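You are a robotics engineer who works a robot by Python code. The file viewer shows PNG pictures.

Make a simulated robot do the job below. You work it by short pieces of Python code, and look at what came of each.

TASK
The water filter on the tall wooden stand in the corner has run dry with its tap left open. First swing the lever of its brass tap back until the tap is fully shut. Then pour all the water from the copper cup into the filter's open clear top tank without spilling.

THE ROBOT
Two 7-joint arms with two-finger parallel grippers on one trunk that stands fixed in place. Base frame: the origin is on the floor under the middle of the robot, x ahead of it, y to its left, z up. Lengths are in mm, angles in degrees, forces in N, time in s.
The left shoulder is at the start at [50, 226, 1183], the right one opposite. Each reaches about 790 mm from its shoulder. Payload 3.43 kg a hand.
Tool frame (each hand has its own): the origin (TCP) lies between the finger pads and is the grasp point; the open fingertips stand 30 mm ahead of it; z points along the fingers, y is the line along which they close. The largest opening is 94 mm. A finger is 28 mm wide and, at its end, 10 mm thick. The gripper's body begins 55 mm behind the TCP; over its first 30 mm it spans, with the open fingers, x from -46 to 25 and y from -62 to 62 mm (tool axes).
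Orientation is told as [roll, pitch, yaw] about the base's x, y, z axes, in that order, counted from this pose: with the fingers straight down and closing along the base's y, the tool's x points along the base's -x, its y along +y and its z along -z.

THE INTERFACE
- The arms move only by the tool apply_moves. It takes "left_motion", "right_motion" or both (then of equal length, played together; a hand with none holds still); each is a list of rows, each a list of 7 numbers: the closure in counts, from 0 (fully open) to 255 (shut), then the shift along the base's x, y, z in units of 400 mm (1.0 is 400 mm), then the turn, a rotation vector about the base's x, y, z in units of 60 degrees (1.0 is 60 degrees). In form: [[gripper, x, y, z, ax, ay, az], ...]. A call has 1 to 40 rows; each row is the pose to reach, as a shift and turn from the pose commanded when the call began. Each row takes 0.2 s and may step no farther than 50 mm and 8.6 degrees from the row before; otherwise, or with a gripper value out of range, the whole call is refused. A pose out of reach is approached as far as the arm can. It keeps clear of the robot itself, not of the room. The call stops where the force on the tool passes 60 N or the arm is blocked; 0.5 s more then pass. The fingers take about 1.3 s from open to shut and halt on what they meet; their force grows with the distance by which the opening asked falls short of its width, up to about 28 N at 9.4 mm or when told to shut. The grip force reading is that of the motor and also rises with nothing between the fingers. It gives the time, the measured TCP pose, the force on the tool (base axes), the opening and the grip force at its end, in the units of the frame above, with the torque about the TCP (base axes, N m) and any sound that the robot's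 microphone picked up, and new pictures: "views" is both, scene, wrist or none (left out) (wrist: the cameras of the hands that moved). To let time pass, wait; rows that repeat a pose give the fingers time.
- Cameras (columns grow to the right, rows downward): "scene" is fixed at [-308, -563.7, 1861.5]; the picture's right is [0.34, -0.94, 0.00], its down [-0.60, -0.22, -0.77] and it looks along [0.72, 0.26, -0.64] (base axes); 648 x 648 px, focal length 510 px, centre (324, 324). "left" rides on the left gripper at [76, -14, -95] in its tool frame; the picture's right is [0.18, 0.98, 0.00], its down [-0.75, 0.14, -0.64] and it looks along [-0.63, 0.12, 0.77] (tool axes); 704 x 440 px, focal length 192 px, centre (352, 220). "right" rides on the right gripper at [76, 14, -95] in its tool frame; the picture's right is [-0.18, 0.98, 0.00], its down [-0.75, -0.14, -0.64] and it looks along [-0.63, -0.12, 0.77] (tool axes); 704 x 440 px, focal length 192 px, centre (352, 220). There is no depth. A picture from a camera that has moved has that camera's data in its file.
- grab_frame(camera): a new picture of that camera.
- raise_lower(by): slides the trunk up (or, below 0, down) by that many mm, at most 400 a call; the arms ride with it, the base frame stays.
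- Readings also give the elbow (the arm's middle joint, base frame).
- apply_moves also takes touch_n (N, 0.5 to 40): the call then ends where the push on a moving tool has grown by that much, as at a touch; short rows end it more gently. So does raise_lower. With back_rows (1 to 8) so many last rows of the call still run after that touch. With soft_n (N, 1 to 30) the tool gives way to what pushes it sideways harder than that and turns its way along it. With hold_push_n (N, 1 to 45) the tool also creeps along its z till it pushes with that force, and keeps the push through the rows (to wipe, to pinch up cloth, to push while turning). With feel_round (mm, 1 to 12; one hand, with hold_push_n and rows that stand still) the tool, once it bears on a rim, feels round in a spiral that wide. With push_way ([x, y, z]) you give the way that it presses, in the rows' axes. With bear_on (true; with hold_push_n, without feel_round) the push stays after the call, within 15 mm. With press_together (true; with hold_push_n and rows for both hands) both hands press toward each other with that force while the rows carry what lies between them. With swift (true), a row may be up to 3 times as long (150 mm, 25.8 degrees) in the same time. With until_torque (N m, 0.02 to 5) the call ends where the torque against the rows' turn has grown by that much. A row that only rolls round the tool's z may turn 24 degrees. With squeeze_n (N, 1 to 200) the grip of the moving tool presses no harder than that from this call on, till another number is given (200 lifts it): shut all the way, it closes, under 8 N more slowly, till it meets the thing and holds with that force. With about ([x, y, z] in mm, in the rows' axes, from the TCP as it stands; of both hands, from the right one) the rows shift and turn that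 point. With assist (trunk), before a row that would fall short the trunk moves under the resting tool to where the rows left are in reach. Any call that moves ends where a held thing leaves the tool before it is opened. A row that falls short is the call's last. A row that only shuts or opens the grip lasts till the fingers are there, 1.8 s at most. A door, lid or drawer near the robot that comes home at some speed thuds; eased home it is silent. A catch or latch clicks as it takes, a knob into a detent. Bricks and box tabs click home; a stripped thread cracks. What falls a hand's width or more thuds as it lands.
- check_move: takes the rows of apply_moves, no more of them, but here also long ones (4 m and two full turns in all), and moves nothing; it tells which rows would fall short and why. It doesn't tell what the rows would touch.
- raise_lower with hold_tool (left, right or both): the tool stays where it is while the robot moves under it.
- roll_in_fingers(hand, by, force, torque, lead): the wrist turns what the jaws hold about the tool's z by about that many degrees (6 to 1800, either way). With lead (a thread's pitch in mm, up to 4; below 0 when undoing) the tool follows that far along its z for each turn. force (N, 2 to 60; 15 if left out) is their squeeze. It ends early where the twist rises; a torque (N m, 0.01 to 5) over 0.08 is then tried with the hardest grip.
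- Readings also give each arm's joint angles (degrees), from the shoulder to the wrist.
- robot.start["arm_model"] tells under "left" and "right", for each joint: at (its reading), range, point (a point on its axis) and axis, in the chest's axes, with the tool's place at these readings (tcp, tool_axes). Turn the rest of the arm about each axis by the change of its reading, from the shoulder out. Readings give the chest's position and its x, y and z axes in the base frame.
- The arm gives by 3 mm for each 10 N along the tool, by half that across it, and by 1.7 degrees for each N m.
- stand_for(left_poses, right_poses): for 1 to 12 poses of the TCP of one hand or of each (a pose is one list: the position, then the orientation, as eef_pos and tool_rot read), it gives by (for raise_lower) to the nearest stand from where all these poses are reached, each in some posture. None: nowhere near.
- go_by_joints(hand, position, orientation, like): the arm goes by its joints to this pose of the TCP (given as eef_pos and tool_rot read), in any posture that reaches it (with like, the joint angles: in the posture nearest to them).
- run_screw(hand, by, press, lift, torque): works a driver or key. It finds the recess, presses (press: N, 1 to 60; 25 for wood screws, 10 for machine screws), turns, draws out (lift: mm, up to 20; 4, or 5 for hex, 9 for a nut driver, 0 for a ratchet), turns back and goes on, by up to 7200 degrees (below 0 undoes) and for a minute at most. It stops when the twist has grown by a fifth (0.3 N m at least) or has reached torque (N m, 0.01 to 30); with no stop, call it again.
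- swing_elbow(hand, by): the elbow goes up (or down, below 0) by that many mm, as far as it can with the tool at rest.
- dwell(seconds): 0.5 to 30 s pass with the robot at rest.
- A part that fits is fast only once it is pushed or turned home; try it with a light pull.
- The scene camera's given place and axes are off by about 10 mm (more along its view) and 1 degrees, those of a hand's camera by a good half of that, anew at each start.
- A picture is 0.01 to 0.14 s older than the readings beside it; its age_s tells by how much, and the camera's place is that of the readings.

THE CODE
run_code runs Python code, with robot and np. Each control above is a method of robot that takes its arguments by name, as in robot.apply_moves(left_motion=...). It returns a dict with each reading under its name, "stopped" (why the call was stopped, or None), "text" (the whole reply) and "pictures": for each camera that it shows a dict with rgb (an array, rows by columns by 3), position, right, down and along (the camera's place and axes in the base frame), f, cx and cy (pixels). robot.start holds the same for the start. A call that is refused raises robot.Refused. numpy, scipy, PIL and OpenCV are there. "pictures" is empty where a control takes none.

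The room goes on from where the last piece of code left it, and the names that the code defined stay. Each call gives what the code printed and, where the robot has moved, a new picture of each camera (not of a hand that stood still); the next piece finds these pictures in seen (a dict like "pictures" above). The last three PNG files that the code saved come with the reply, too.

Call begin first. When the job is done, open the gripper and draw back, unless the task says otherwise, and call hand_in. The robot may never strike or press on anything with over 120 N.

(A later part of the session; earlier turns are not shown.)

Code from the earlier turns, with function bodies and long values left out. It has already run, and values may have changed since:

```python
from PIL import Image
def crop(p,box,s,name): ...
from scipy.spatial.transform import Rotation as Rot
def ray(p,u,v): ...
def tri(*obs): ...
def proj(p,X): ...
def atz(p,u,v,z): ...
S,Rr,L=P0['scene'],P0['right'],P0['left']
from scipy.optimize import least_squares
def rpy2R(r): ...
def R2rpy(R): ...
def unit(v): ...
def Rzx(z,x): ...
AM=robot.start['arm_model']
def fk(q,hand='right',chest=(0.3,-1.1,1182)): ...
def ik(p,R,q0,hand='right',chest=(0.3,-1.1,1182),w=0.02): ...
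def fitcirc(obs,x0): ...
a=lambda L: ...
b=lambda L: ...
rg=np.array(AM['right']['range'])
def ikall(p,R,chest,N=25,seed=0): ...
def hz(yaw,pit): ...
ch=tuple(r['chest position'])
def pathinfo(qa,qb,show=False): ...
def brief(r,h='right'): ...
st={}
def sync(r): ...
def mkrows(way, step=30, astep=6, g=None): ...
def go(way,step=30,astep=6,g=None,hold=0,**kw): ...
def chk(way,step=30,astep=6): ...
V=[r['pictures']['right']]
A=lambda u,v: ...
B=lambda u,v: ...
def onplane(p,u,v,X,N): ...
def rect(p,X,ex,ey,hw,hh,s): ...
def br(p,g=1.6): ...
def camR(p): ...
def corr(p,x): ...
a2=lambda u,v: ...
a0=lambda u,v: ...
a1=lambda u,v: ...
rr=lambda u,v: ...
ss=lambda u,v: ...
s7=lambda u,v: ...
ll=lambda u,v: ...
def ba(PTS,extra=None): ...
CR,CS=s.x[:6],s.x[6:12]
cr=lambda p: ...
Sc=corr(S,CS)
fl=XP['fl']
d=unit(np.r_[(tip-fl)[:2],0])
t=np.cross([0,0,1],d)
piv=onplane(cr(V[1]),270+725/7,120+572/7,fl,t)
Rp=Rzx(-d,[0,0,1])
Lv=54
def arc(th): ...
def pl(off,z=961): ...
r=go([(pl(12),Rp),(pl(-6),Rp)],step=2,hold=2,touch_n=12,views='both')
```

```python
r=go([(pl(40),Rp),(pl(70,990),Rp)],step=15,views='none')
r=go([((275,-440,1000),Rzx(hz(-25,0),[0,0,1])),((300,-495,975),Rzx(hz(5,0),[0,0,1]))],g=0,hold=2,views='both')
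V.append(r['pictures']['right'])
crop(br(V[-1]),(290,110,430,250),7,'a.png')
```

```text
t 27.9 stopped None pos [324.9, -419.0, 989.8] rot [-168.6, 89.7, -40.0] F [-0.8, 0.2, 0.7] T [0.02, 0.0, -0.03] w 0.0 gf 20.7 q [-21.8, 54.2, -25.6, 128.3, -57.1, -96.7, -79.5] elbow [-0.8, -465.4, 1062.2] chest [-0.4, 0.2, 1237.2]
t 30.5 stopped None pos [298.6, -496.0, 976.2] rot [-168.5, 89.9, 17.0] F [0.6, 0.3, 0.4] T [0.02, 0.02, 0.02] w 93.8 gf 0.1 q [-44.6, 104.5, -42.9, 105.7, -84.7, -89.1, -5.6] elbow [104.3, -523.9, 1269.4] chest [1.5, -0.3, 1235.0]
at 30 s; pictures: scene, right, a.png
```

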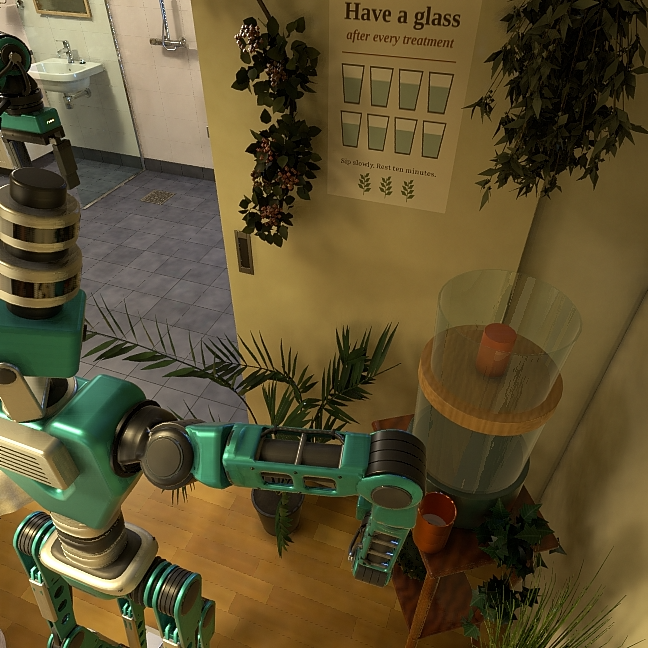

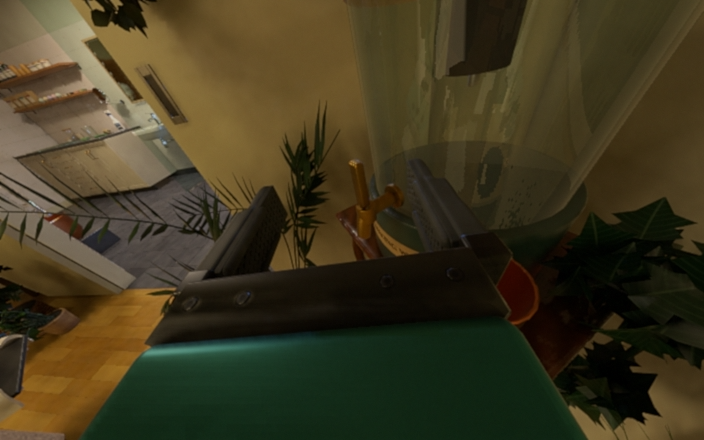

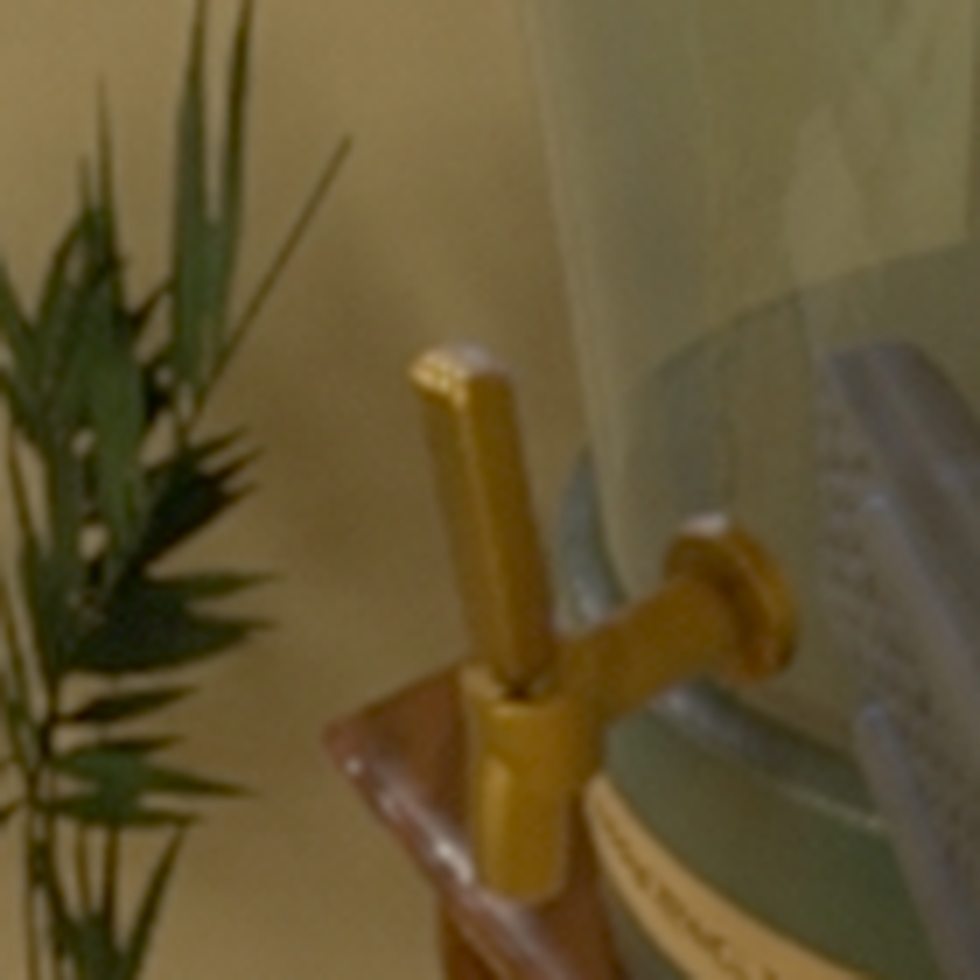

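```python
C3=cr(V[3]);B3=lambda u,v:(C3,290+u/7,110+v/7)
for nm,uv in [('tip',(463,368)),('base',(515,672)),('spout',(524,878)),('fl',(732,597))]:
    X=onplane(*B3(*uv),fl,t);print(nm,X.round(1),((X-piv)@d).round(1))
Xc=piv+[0,0,10]
ims=[]
for p in (cr(V[1]),C3):
    q=dict(p);q['rgb']=br(p);im=rect(q,Xc,-d,[0,0,1],65,65,6).copy();im[:,::60]=im[:,::60]//2+100;ims.append(im)
Image.fromarray(np.hstack(ims)).save('a.png')
```

```text
tip [ 387.5 -498.3  968.8] -0.8
base [ 387.2 -498.   916. ] -0.4
spout [ 383.6 -493.4  872. ] 5.4
fl [ 416.3 -534.5  906.8] -47.1
at 30 s; pictures: a.png
```

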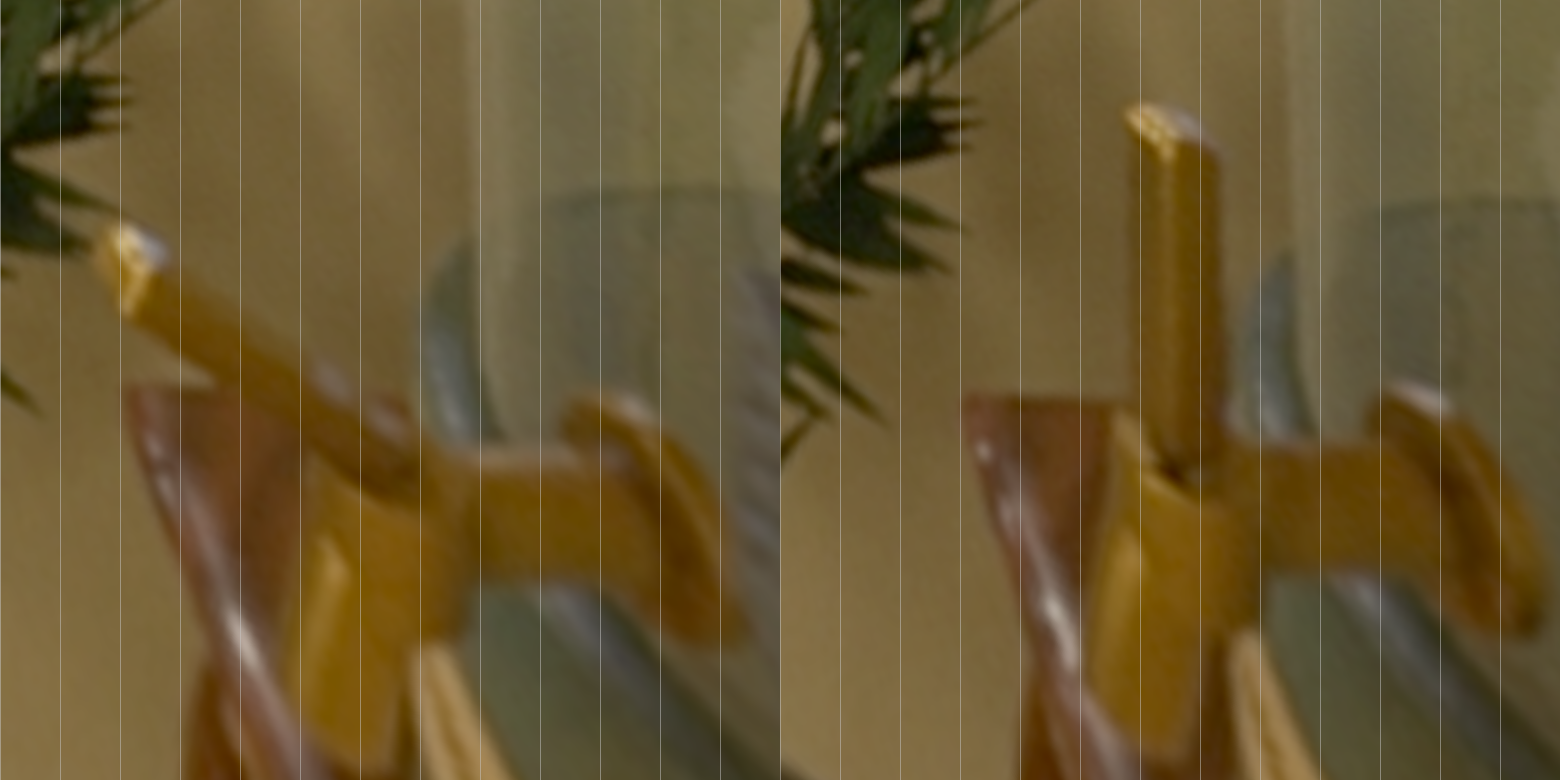

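```python
def fitcirc(obs,x0):
    def f(x):
        out=[]
        th=np.linspace(0,2*np.pi,720)
        C=np.c_[x[0]+x[3]*np.cos(th),x[1]+x[3]*np.sin(th),np.full_like(th,x[2])]
        for p,pts in obs:
            uv=proj(p,C)
            for q in pts:
                i=min(np.argmin(np.linalg.norm(uv-q,axis=1)),718);tg=unit(uv[i+1]-uv[i]);e=np.array(q)-uv[i]
                out.append(tg[0]*e[1]-tg[1]*e[0])
        return out
    s=least_squares(f,x0,diff_step=1e-4);return s.x.round(1),np.round(s.fun,1)
f5=lambda L,x,y,s=5:[(x+u/s,y+v/s) for u,v in L]
cupobs=[(cr(V[2]),f5([(892,440),(915,400),(970,375),(1050,363),(1130,372),(1195,402),(1220,445),(1200,485),(1140,512),(1060,520),(980,510),(920,482)],240,90)),
(cr(V[1]),f5([(1045,580),(1120,635),(1170,705),(1178,770),(1150,835),(1080,872)],300,130)),
(Sc,a([(204,770),(222,735),(255,726),(300,745),(321,785),(305,820),(270,831),(222,810)])),(cr(Rr),b([(370,195),(385,162),(420,157),(470,195),(495,250),(470,287),(420,275),(385,240)]))]
print('cup',fitcirc(cupobs,[310,-600,880,39]))
print('rim',fitcirc([(Sc,a([(261,150),(300,85),(400,58),(520,74),(640,140),(690,225),(650,290),(560,314),(420,295),(300,232)])),(cr(Rr),[(22,213),(40,198),(75,195)])],[490,-635,1280,122]))
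print('candle',tri((Sc,350+447/3,250+251/3),(cr(Rr),100+220/4,40+765/4)))
print('base',fitcirc([(cr(V[2]),f5([(238,440),(270,490),(380,525),(660,505),(800,462),(920,400),(970,310)],240,90)),(cr(V[1]),f5([(375,270),(400,350),(520,440),(1150,500),(1320,410),(1395,300)],300,130))],[490,-635,860,135]))
r=go([((220,-540,960),Rzx(hz(-12,0),[0,0,1])),((190,-575,915),Rzx(hz(-12,0),[0,0,1]))],hold=2,views='both')
V.append(r['pictures']['right'])
crop(br(V[-1]),(240,90,540,290),5,'a.png')
```

```text
cup (array([ 316. , -603.8,  875.5,   39.6]), array([-0.1,  0.5,  0.6,  1. ,  0.9,  0.4,  0.1,  0.8,  0.7,  0.4,  0.2,
       -0.4, -0.3, -0.4, -0.6, -1.1,  0.4,  1.2,  0.3, -0.1, -0.1, -0.1,
        0.1, -0.2,  0. ,  0.3,  0.1, -1.8, -2. , -2.2, -0.7,  1. ,  1.2,
        1. ]))
rim (array([ 495.1, -630.9, 1283.9,  123.3]), array([ 0.6,  0.2, -0.1, -0.4, -1.3,  0.1,  0.9,  0.4,  0.2,  1.7,  1.3,
       -2.5, -1. ]))
candle (array([ 494.6, -631.8, 1224.5]), [2.3, 2.3])
base (array([ 494.2, -632.4,  876.3,  138.6]), array([ 0. ,  0.5, -0.1, -0.5,  0.1,  1.7,  0.1, -0.8,  0.1, -0.1,  0.7,
       -2.1,  1. ]))
t 32.4 stopped None pos [191.0, -576.1, 914.2] rot [112.1, 89.7, -79.6] F [0.3, 0.5, 0.2] T [0.04, -0.01, 0.01] w 93.8 gf 0.0 q [-44.8, 87.9, -52.0, 90.7, -79.6, -97.3, -1.2] elbow [42.4, -531.0, 1208.8] chest [1.6, -0.4, 1235.0]
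at 32 s; pictures: scene, right, a.png
```

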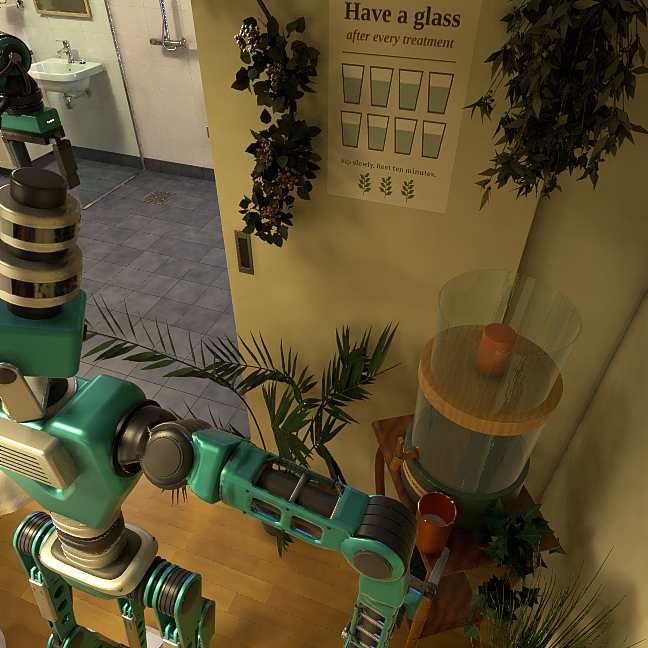

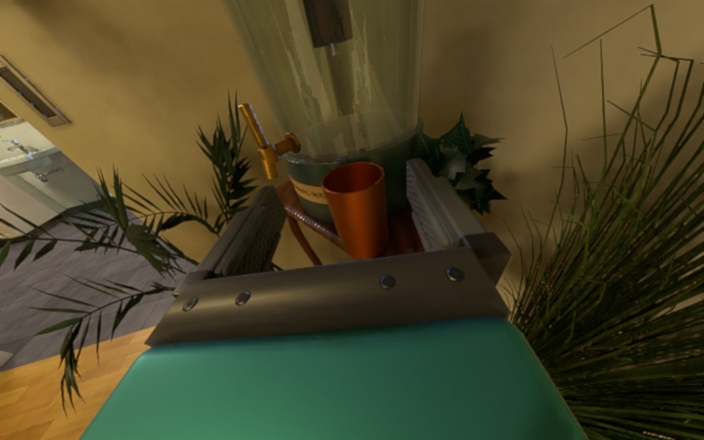

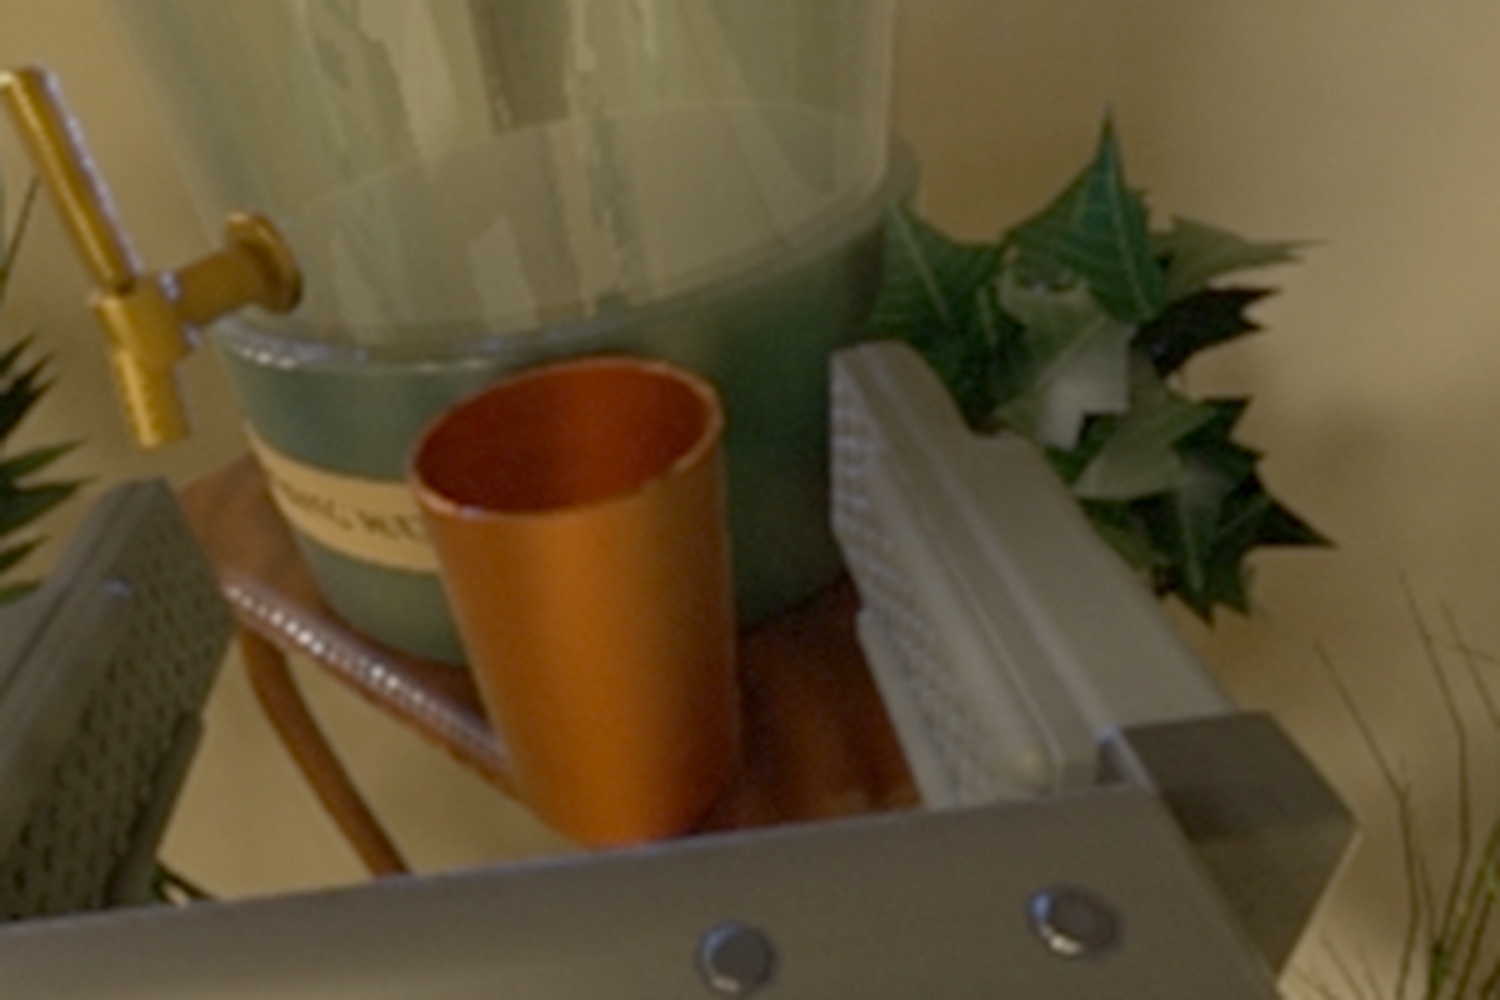

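```python
cupobs.append((cr(V[4]),f5([(408,470),(440,415),(510,375),(600,355),(680,370),(724,415),(700,465),(630,500),(540,518),(450,512)],240,90)))
cupfit,res=fitcirc(cupobs,[316,-603,875,39]);print(cupfit,res)
def farwall(p,u,v,c,r):
    o,dd=ray(p,u,v);o2=o[:2]-c;A=dd[:2]@dd[:2];Bq=2*o2@dd[:2];Cq=o2@o2-r*r
    s=(-Bq+np.sqrt(Bq*Bq-4*A*Cq))/2/A;return o+s*dd
print('water',farwall(Sc,350+247/3,250+791/3,cupfit[:2],36),farwall(cr(Rr),100+444/4,40+185/4,cupfit[:2],36))
way=[((200,-560,1100),Rzx(hz(-12,0),[0,0,1])),((270,-560,1250),Rzx(hz(-20,0),[0,0,1])),((320,-560,1350),Rzx(hz(-25,0),[0,0,1]))]
chk(way)
way=[((230,-540,1000),Rzx(hz(-12,0),[0,0,1])),((330,-450,1150),Rzx(hz(-12,0),[0,0,1])),((440,-430,1350),Rzx(hz(-12,0),[0,0,1]))]
chk(way)
# joints along the candidates
def trace(way,q,n=4):
    pa,Ra=st['p'],st['R']
    for p,R in way:
        p=np.array(p,float);rv=Rot.from_matrix(R@Ra.T).as_rotvec()
        for s in np.linspace(0,1,n+1)[1:]:
            pp=pa+(p-pa)*s;q,e=ik(pp,Rot.from_rotvec(rv*s).as_matrix()@Ra,q,'right',ch,w=0.1)
            print(pp.round(),q.round(),round(e,1),fk(q,'right',ch)[2][3].round())
        pa,Ra=p,R
trace(way,np.array(st['r']['right_joint angles']),3)
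```

```text
[ 316.3 -604.6  874.2   39.7] [-0.1  0.9  1.1  1.5  1.5  1.   0.4  0.5  0.2 -0.2 -0.4 -0.9 -0.  -0.3
 -0.6 -1.5 -0.2  0.6  0.5  0.3  0.1 -0.1 -0.2 -0.7 -0.3  0.3  0.1 -1.7
 -2.  -2.2 -0.8  0.8  1.1  1.   0.3 -0.6 -0.1  0.4 -0.8  0.2  1.7  1.
  0.7  1.2]
water [ 351.75728548 -598.37256825  794.49985992] [ 298.7721394  -636.04477863  792.58027107]
right hand would fall short: row 12, 13, 14, 15, 16, 17 (row 12: joint 2 at its end (1 is at the shoulder); short by 23.0 mm and 1.0 degrees; another posture of the arm reaches the last pose; with assist the robot looks for a place from which the rows are in reach)
every row is in reach
[ 203. -563.  943.] [ -45.   94.  -53.   99.  -76. -100.   -3.] 0.1 [  63. -530. 1234.]
[ 217. -552.  972.] [ -45.  101.  -56.  106.  -73. -103.   -4.] 0.0 [  87. -527. 1260.]
[ 230. -540. 1000.] [ -43.  108.  -58.  113.  -70. -105.   -5.] 0.0 [ 110. -520. 1286.]
[ 263. -510. 1050.] [ -39.  120.  -59.  125.  -65. -105.   -6.] 0.1 [ 142. -499. 1336.]
[ 297. -480. 1100.] [ -33.  131.  -58.  136.  -59. -103.   -6.] 0.1 [ 161. -465. 1389.]
[ 330. -450. 1150.] [-26. 143. -54. 143. -50. -96.  -4.] 2.1 [ 162. -421. 1443.]
[ 367. -443. 1217.] [  1. 146. -51. 143. -45. -68.  -9.] 5.0 [  55. -409. 1481.]
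[ 403. -437. 1283.] [ 16. 146. -40. 140. -29. -47. -18.] 0.2 [  -4. -406. 1477.]
[ 440. -430. 1350.] [ 18. 146. -26. 131. -11. -33. -29.] 0.2 [ -11. -403. 1478.]
at 32 s; pictures: scene
```

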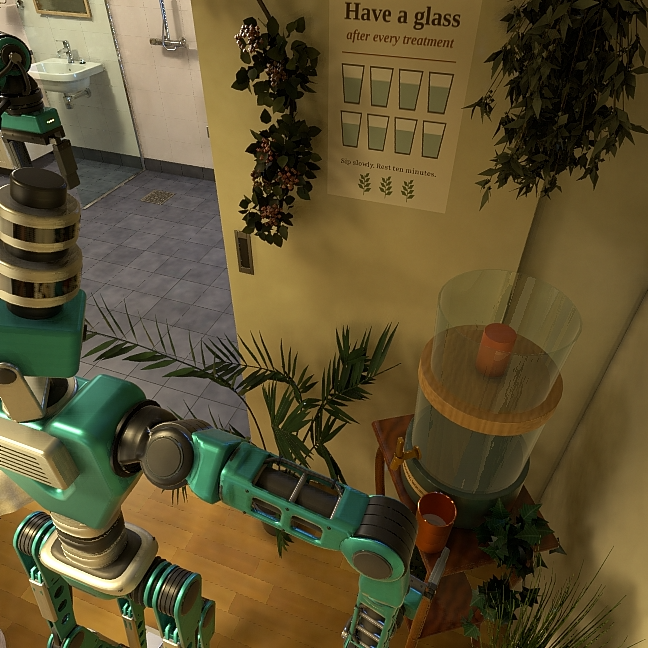

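```python
def swivel_family(p,R,q0):
    # sweep the elbow round the shoulder-wrist axis, no joint limits
    sh=np.array(AM['right']['point'][1])+ch;w=p-R[:,2]*190;ax=unit(w-sh)
    dn=unit(np.array([0,0,-1])-ax*(-ax[2]));ou=np.cross(ax,dn)
    if ou@np.cross([0,0,-1],ax)<0: ou=-ou
    res={}
    for seq in (range(60,-41,-20),range(80,161,20)):
        q=q0.copy() if 60 not in res else res[60].copy()
        for ph in seq:
            e=dn*np.cos(np.radians(ph))+ou*np.sin(np.radians(ph));nrm=np.cross(ax,e)
            def f(q):
                a,b,pts=fk(q,'right',ch);v=pts[3]-sh;v=unit(v-ax*(v@ax))
                return np.r_[a-p,Rot.from_matrix(b@R.T).as_rotvec()*300,(v-e)*100]
            q=least_squares(f,q).x;res[ph]=q.copy()
    return res
path=[((316,-604,820),-12),((280,-590,900),-12),((300,-540,1050),-15),((400,-440,1120),-10),((480,-420,1230),-5),((490,-430,1360),-5),((490,-500,1370),-5)]
q0=np.array([-30,50,-20,90,-90,-50,-40.])
for p,yw in path:
    fam=swivel_family(np.array(p,float),Rzx(hz(yw,0),[0,0,1]),q0);q0=fam[60]
    print(p,yw)
    for ph in sorted(fam):
        q=fam[ph];m=min((q-rg[:,0]).min(),(rg[:,1]-q).min())
        if m>-5:print('   ',ph,q.round(),'margin',round(m),fk(q,'right',ch)[2][3].round())
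```

```text
(316, -604, 820) -12
    80 [ -25.   37.   15.   57. -166.  -45.   30.] margin -2 [ -34. -411. 1011.]
    100 [ -26.   46.   -2.   57. -141.  -50.   18.] margin 23 [ -26. -444. 1039.]
    120 [ -23.   55.  -22.   57. -119.  -57.   11.] margin 43 [  -4. -471. 1065.]
    140 [ -12.   63.  -49.   57. -100.  -66.    7.] margin 49 [  29. -489. 1086.]
    160 [  8.  67. -85.  57. -82. -76.   7.] margin 39 [  70. -497. 1100.]
(280, -590, 900) -12
    100 [ -51.   44.   21.   84. -140.  -39.   16.] margin 15 [-105. -441. 1087.]
    120 [ -56.   56.   10.   84. -117.  -50.    4.] margin 10 [ -78. -481. 1129.]
    140 [-58.  69.  -3.  84. -99. -63.  -1.] margin 8 [ -32. -510. 1163.]
    160 [-40.  82. -36.  84. -84. -76.  -2.] margin 26 [  27. -525. 1186.]
(300, -540, 1050) -15
    80 [ -60.   33.   46.  120. -122.   -8.   -3.] margin 6 [-159. -402. 1103.]
(400, -440, 1120) -10
    -40 [  31.  -19.   71.  134. -136.   82.  -61.] margin 4 [ 205. -143.  990.]
    -20 [  14.  -12.   58.  134. -132.   69.  -47.] margin 10 [ 132. -182.  948.]
    0 [  -1.   -1.   48.  134. -131.   55.  -33.] margin 10 [  60. -238.  934.]
    20 [ -13.   12.   41.  134. -136.   41.  -16.] margin 10 [  -3. -304.  948.]
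    40 [ -25.   27.   36.  134. -150.   30.   10.] margin 10 [ -49. -373.  990.]
(480, -420, 1230) -5
    -40 [  45.  -11.   52.  128. -156.   86.  -47.] margin 8 [ 272. -183. 1035.]
    -20 [  33.    1.   41.  128. -150.   78.  -30.] margin 14 [ 225. -245.  990.]
    0 [  22.   15.   33.  128. -146.   68.  -14.] margin 16 [ 172. -317.  975.]
    20 [  12.   31.   28.  128. -145.   58.    3.] margin 16 [ 120. -388.  990.]
    40 [   2.   46.   25.  128. -149.   48.   22.] margin 15 [  75. -452. 1035.]
    60 [ -11.   63.   26.  128. -158.   39.   45.] margin 6 [  42. -499. 1104.]
(490, -430, 1360) -5
    -40 [  65.   -0.   41.  119. -168.   97.  -36.] margin -4 [ 332. -238. 1125.]
    -20 [  55.   14.   32.  119. -157.   92.  -20.] margin 7 [ 300. -307. 1085.]
    0 [  47.   29.   24.  119. -148.   84.   -4.] margin 16 [ 254. -378. 1071.]
    20 [  39.   44.   18.  119. -141.   73.   11.] margin 23 [ 199. -443. 1085.]
    40 [  32.   61.   13.  119. -137.   62.   25.] margin 25 [ 142. -493. 1125.]
    60 [  21.   77.   13.  119. -136.   50.   40.] margin 25 [  89. -523. 1187.]
    80 [  50.   95.  -26.  119. -140.   38.   59.] margin 24 [  48. -529. 1262.]
    100 [  24.  111.  -12.  119. -153.   28.   86.] margin 11 [  23. -511. 1342.]
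(490, -500, 1370) -5
    -40 [  68.   11.   45.  108. -161.   96.  -38.] margin 3 [ 328. -300. 1141.]
    -20 [  57.   24.   36.  108. -148.   89.  -23.] margin 16 [ 288. -358. 1104.]
    0 [  47.   37.   29.  108. -138.   79.  -10.] margin 26 [ 235. -417. 1091.]
    20 [  38.   51.   24.  108. -130.   67.    2.] margin 34 [ 176. -468. 1104.]
    40 [  26.   66.   22.  108. -125.   54.   14.] margin 36 [ 117. -507. 1141.]
    60 [  -0.   80.   35.  108. -121.   40.   26.] margin 36 [  65. -527. 1199.]
at 32 s; pictures: none, as the robot has not moved
```

```python
way=[((220,-530,1010),Rzx(hz(-12,0),[0,0,1])),((300,-430,1050),Rzx(hz(-15,0),[0,0,1])),((450,-320,1020),Rzx(hz(-10,0),[0,0,1]))]
chk(way)
r=go(way,views='none')
qn=np.array(r['right_joint angles'])
for q0 in ([0,0,40,125,-130,50,-30],[-10,10,20,125,-90,10,-60],[-10,-5,40,125,-90,30,-60]):
    q,e=ik(st['p'],st['R'],np.array(q0,float),'right',ch);print(q.round(),round(e,1),fk(q,'right',ch)[2][3].round())
```

```text
every row is in reach
t 36.0 stopped None pos [451.4, -319.4, 1020.5] rot [148.7, 89.6, -41.1] F [0.4, 0.2, -0.6] T [0.06, 0.0, 0.01] w 93.8 gf 0.0 q [-5.0, 60.6, -31.3, 125.2, -51.4, -56.2, -79.7] elbow [51.9, -485.9, 1076.5] chest [0.3, 0.0, 1235.2]
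[ -10.  -16.   23.  125. -142.   27.  -46.] 0.0 [  14. -148.  946.]
[  -8.  -21.   27.  125. -137.   30.  -54.] 0.0 [  26. -126.  951.]
[  -8.  -22.   28.  125. -136.   31.  -56.] 0.0 [  29. -121.  953.]
at 36 s; pictures: scene, right
```

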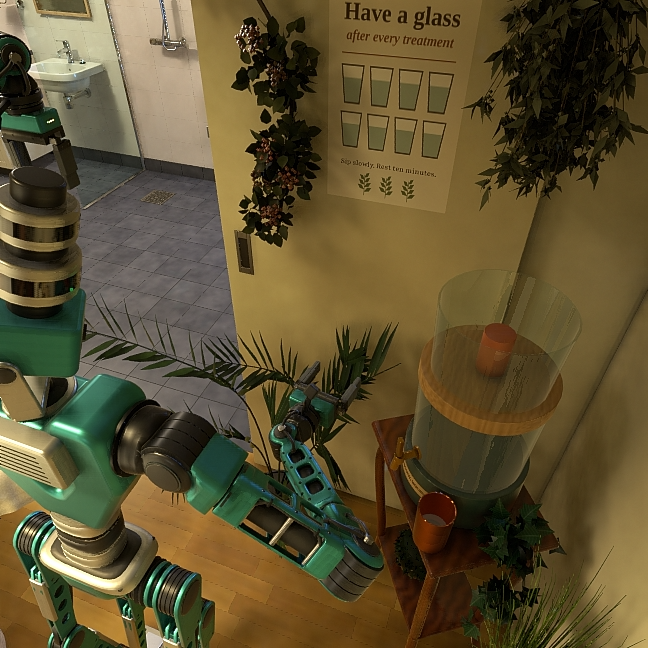

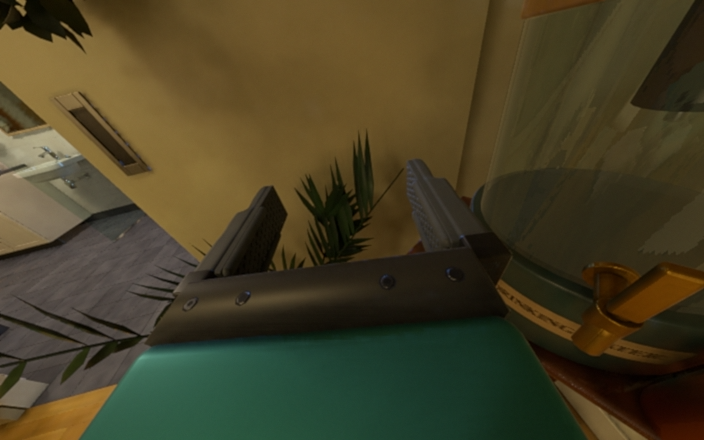

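```python
r=robot.swing_elbow(hand='right',by=-120);brief(r);sync(r)
qn=np.array(r['right_joint angles'])
pT=np.array([480,-320,1060.]);RT=Rzx(hz(20,5),[0,0,1])
qT,e=ik(pT,RT,np.array([-8,10,40,128,-110,50,-40.]),'right',ch,w=0.2);print(qT.round(),e)
pathinfo(qn,qT,True)
```

```text
t 37.6 stopped None pos [451.3, -320.3, 1020.6] rot [134.9, 89.7, -54.7] F [-0.1, -0.3, 0.3] T [0.0, -0.01, 0.0] w 93.8 gf 0.1 q [-18.6, 19.2, 2.8, 125.0, -32.6, -23.9, -130.4] elbow [-22.1, -326.4, 958.8] chest [-0.0, -1.0, 1237.0]
[  -2.   11.   26.  119. -114.   53.  -44.] 0.17596891377508225
0.0 [ 450. -320. 1020.] [ 0.99 -0.17  0.  ] [ -23. -327.  960.] [ 263. -288. 1019.] 0 188
0.1 [ 456. -323. 1055.] [ 0.98 -0.13  0.15] [ -16. -323.  957.] [ 270. -298. 1025.] 16 184
0.2 [ 458. -322. 1083.] [ 0.96 -0.07  0.27] [  -8. -320.  954.] [ 276. -308. 1032.] 31 185
0.3 [ 460. -317. 1105.] [0.94 0.   0.35] [   0. -316.  951.] [ 282. -317. 1038.] 43 191
0.4 [ 461. -310. 1118.] [0.92 0.09 0.39] [   8. -313.  949.] [ 287. -327. 1044.] 51 197
0.5 [ 463. -303. 1124.] [0.9  0.18 0.39] [  16. -309.  947.] [ 291. -337. 1050.] 55 204
0.6 [ 466. -298. 1122.] [0.9  0.26 0.35] [  25. -306.  945.] [ 295. -347. 1056.] 54 209
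0.7 [ 470. -296. 1114.] [0.91 0.32 0.28] [  33. -302.  943.] [ 297. -356. 1062.] 47 208
0.8 [ 474. -299. 1100.] [0.92 0.35 0.17] [  41. -299.  942.] [ 300. -366. 1067.] 35 199
0.9 [ 478. -307. 1082.] [0.93 0.36 0.05] [  49. -295.  941.] [ 301. -375. 1072.] 19 191
1.0 [ 480. -320. 1060.] [ 0.94  0.34 -0.09] [  58. -292.  941.] [ 302. -385. 1077.] 0 183
at 38 s; pictures: scene, right
```

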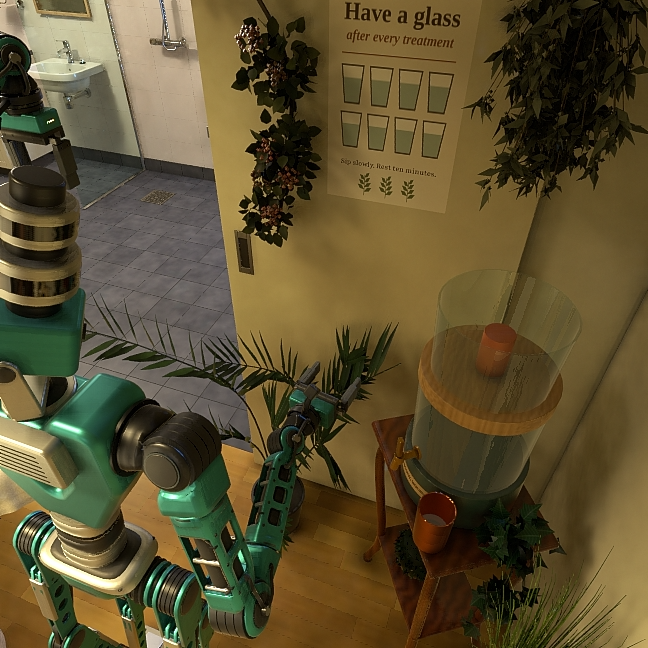

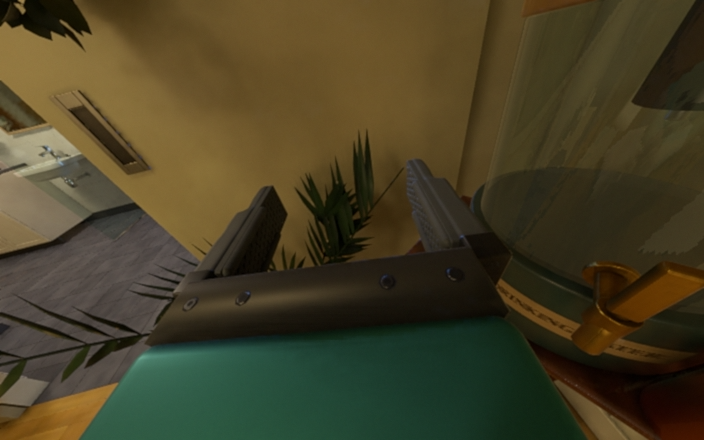

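```python
r=robot.go_by_joints(hand='right',position=pT.tolist(),orientation=R2rpy(RT).tolist(),like=qT.tolist());brief(r);sync(r)
H=lambda y,p=0:Rzx(hz(y,p),[0,0,1])
chk([((480,-390,1150),H(0)),((490,-410,1250),H(-5)),((490,-420,1380),H(-5))])
```

```text
t 39.9 stopped None pos [481.1, -320.7, 1059.6] rot [2.2, 85.1, -157.9] F [-0.2, 0.3, 0.3] T [-0.03, -0.01, -0.04] w 93.8 gf 0.0 q [-13.8, 74.2, -9.5, 119.0, -58.2, -13.3, -55.8] elbow [48.2, -518.3, 1147.9] chest [-0.3, -1.0, 1235.9]
every row is in reach
at 40 s; pictures: scene, right
```

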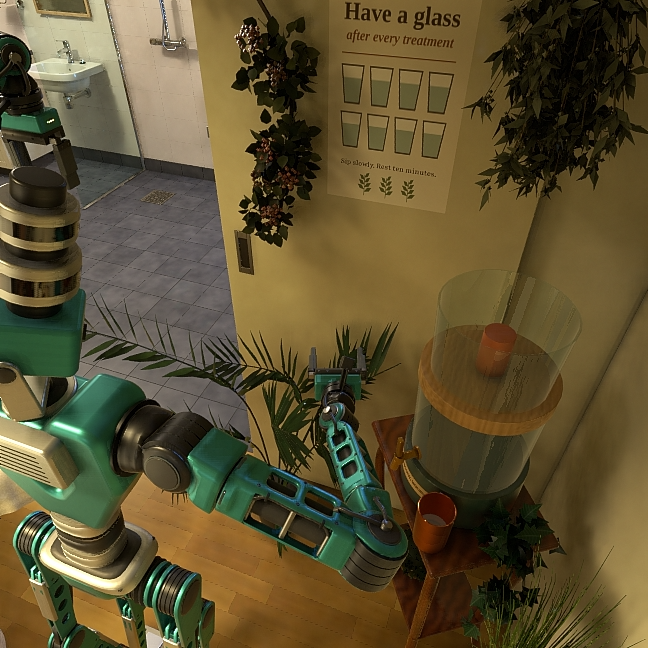

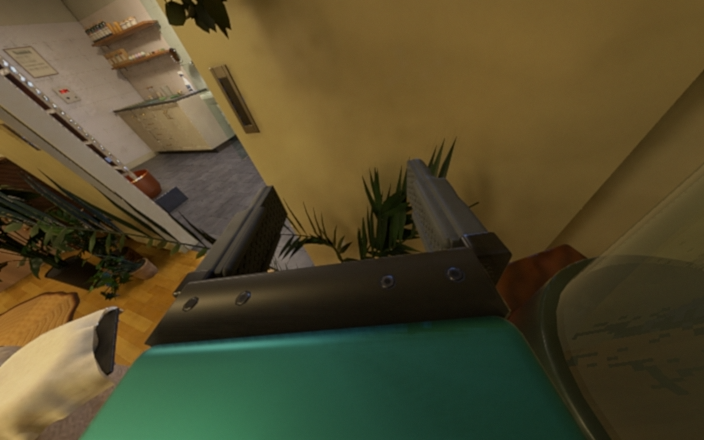

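```python
qn=np.array(r['right_joint angles']);way=[]
p0_,R0_,_=fk(qn,'right',ch)
for dq in range(6,49,6):
    q=qn.copy();q[5]+=dq;p,R,_=fk(q,'right',ch);way.append((p-p0_+st['p'],R@R0_.T@st['R']))
print([w[0].round() for w in way],way[-1][1].round(2))
r=go(way,astep=7,views='none')
r=robot.swing_elbow(hand='right',by=-170);brief(r);sync(r)
```

```text
[array([ 474., -306., 1049.]), array([ 464., -292., 1038.]), array([ 453., -279., 1027.]), array([ 440., -268., 1017.]), array([ 426., -257., 1008.]), array([ 411., -248., 1000.]), array([ 394., -241.,  992.]), array([ 376., -235.,  985.])] [[ 0.41  0.83  0.38]
 [ 0.32 -0.52  0.79]
 [ 0.86 -0.2  -0.48]]
t 41.9 stopped None pos [373.4, -231.6, 986.9] rot [-23.1, 58.8, -142.2] F [-0.1, 0.8, -0.5] T [-0.02, -0.02, 0.0] w 93.8 gf 0.1 q [-12.3, 76.4, -12.3, 119.4, -55.6, 32.6, -57.5] elbow [49.4, -521.8, 1160.3] chest [-0.3, -1.0, 1235.9]
t 43.5 stopped None pos [373.5, -231.6, 987.0] rot [-22.9, 58.9, -142.4] F [-0.7, -0.3, -1.0] T [0.03, 0.01, -0.01] w 93.8 gf 0.0 q [-11.5, 34.8, 13.9, 119.3, -90.4, 73.7, -42.4] elbow [19.0, -403.2, 992.0] chest [0.9, 0.5, 1237.2]
at 44 s; pictures: scene, right
```

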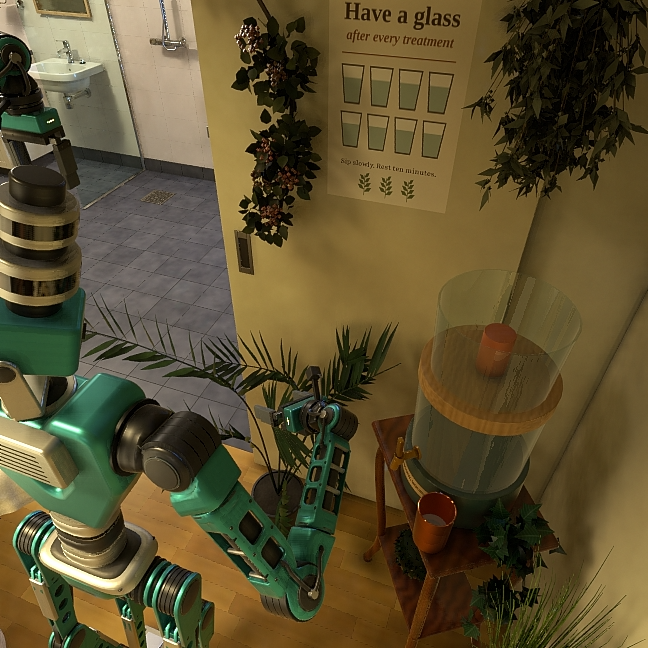

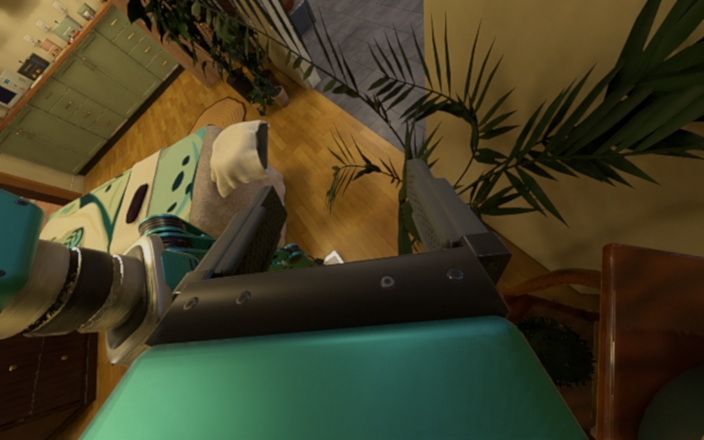

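```python
way=[((460,-350,1100),H(15,5)),((470,-390,1200),H(0)),((450,-410,1300),H(-15))]
chk(way);r=go(way,hold=2,views='both');V.append(r['pictures']['right'])
crop(br(V[-1]),(0,0,704,440),2,'a.png')
```

```text
every row is in reach
t 47.4 stopped None pos [450.2, -411.5, 1300.8] rot [-49.7, 89.7, 115.3] F [0.6, 0.0, -0.1] T [0.01, -0.01, 0.06] w 93.8 gf 0.1 q [28.8, 29.4, 23.5, 135.2, -159.7, 80.5, 9.1] elbow [190.4, -384.5, 1019.4] chest [0.9, 0.4, 1237.1]
at 47 s; pictures: scene, right, a.png
```

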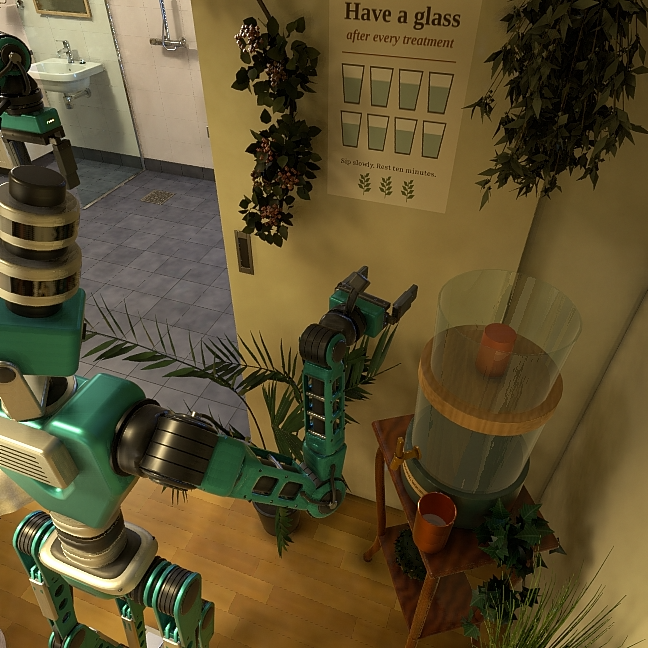

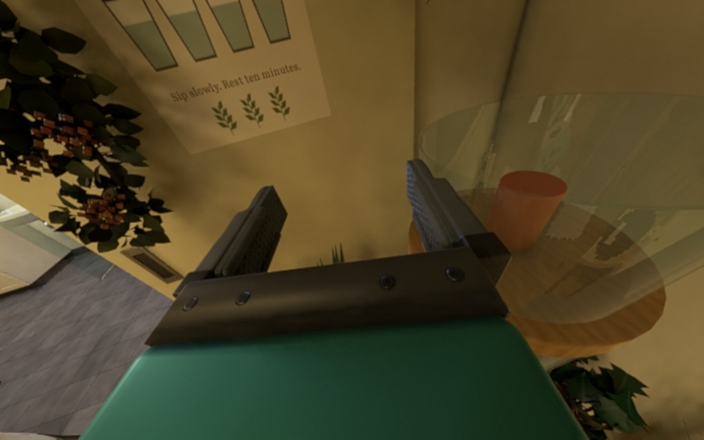

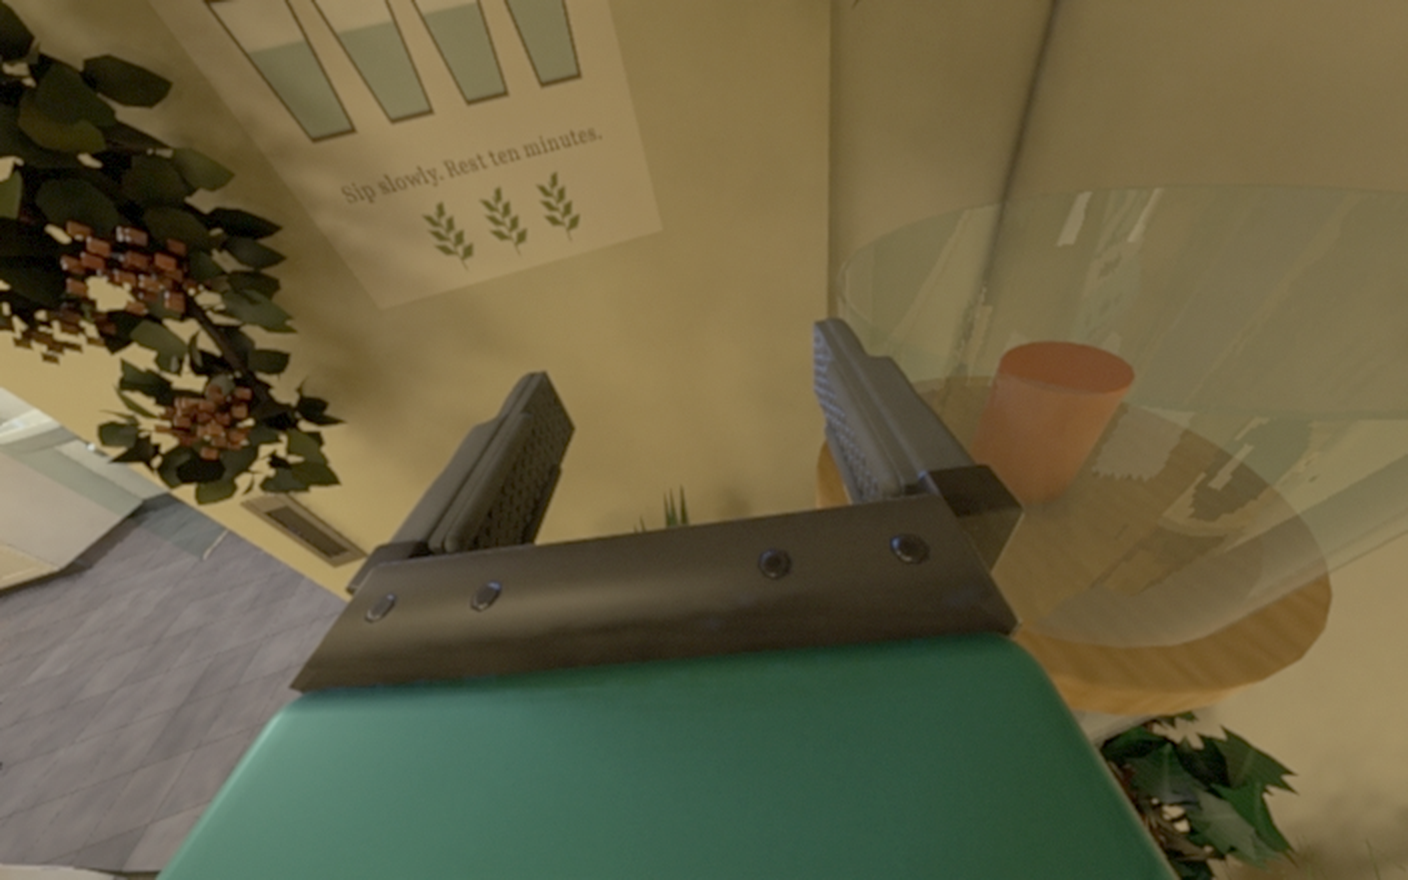

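```python
print('plant tip',tri((cr(V[5]),428,2),(Sc,482,208)))
S2=corr(r['pictures']['scene'],CS)
way=[((450,-430,1380),H(-10)),((440,-500,1400),H(-20))]
chk(way);r=go(way,hold=2,views='both');V.append(r['pictures']['right'])
crop(br(V[-1]),(0,0,704,440),2,'a.png')
crop(br(S2),(420,250,600,400),7,'b.png')
```

```text
plant tip (array([ 606.7, -552.1, 1403.4]), [8.7, 8.7])
every row is in reach
t 49.2 stopped None pos [441.6, -504.0, 1398.4] rot [-22.9, 89.8, 137.3] F [0.3, -0.4, 0.1] T [0.03, -0.01, 0.03] w 93.8 gf 0.0 q [47.4, 43.4, 25.0, 118.4, -151.3, 86.0, 5.0] elbow [221.5, -442.6, 1108.9] chest [-0.5, -0.1, 1237.9]
at 49 s; pictures: scene, right, a.png, b.png
```

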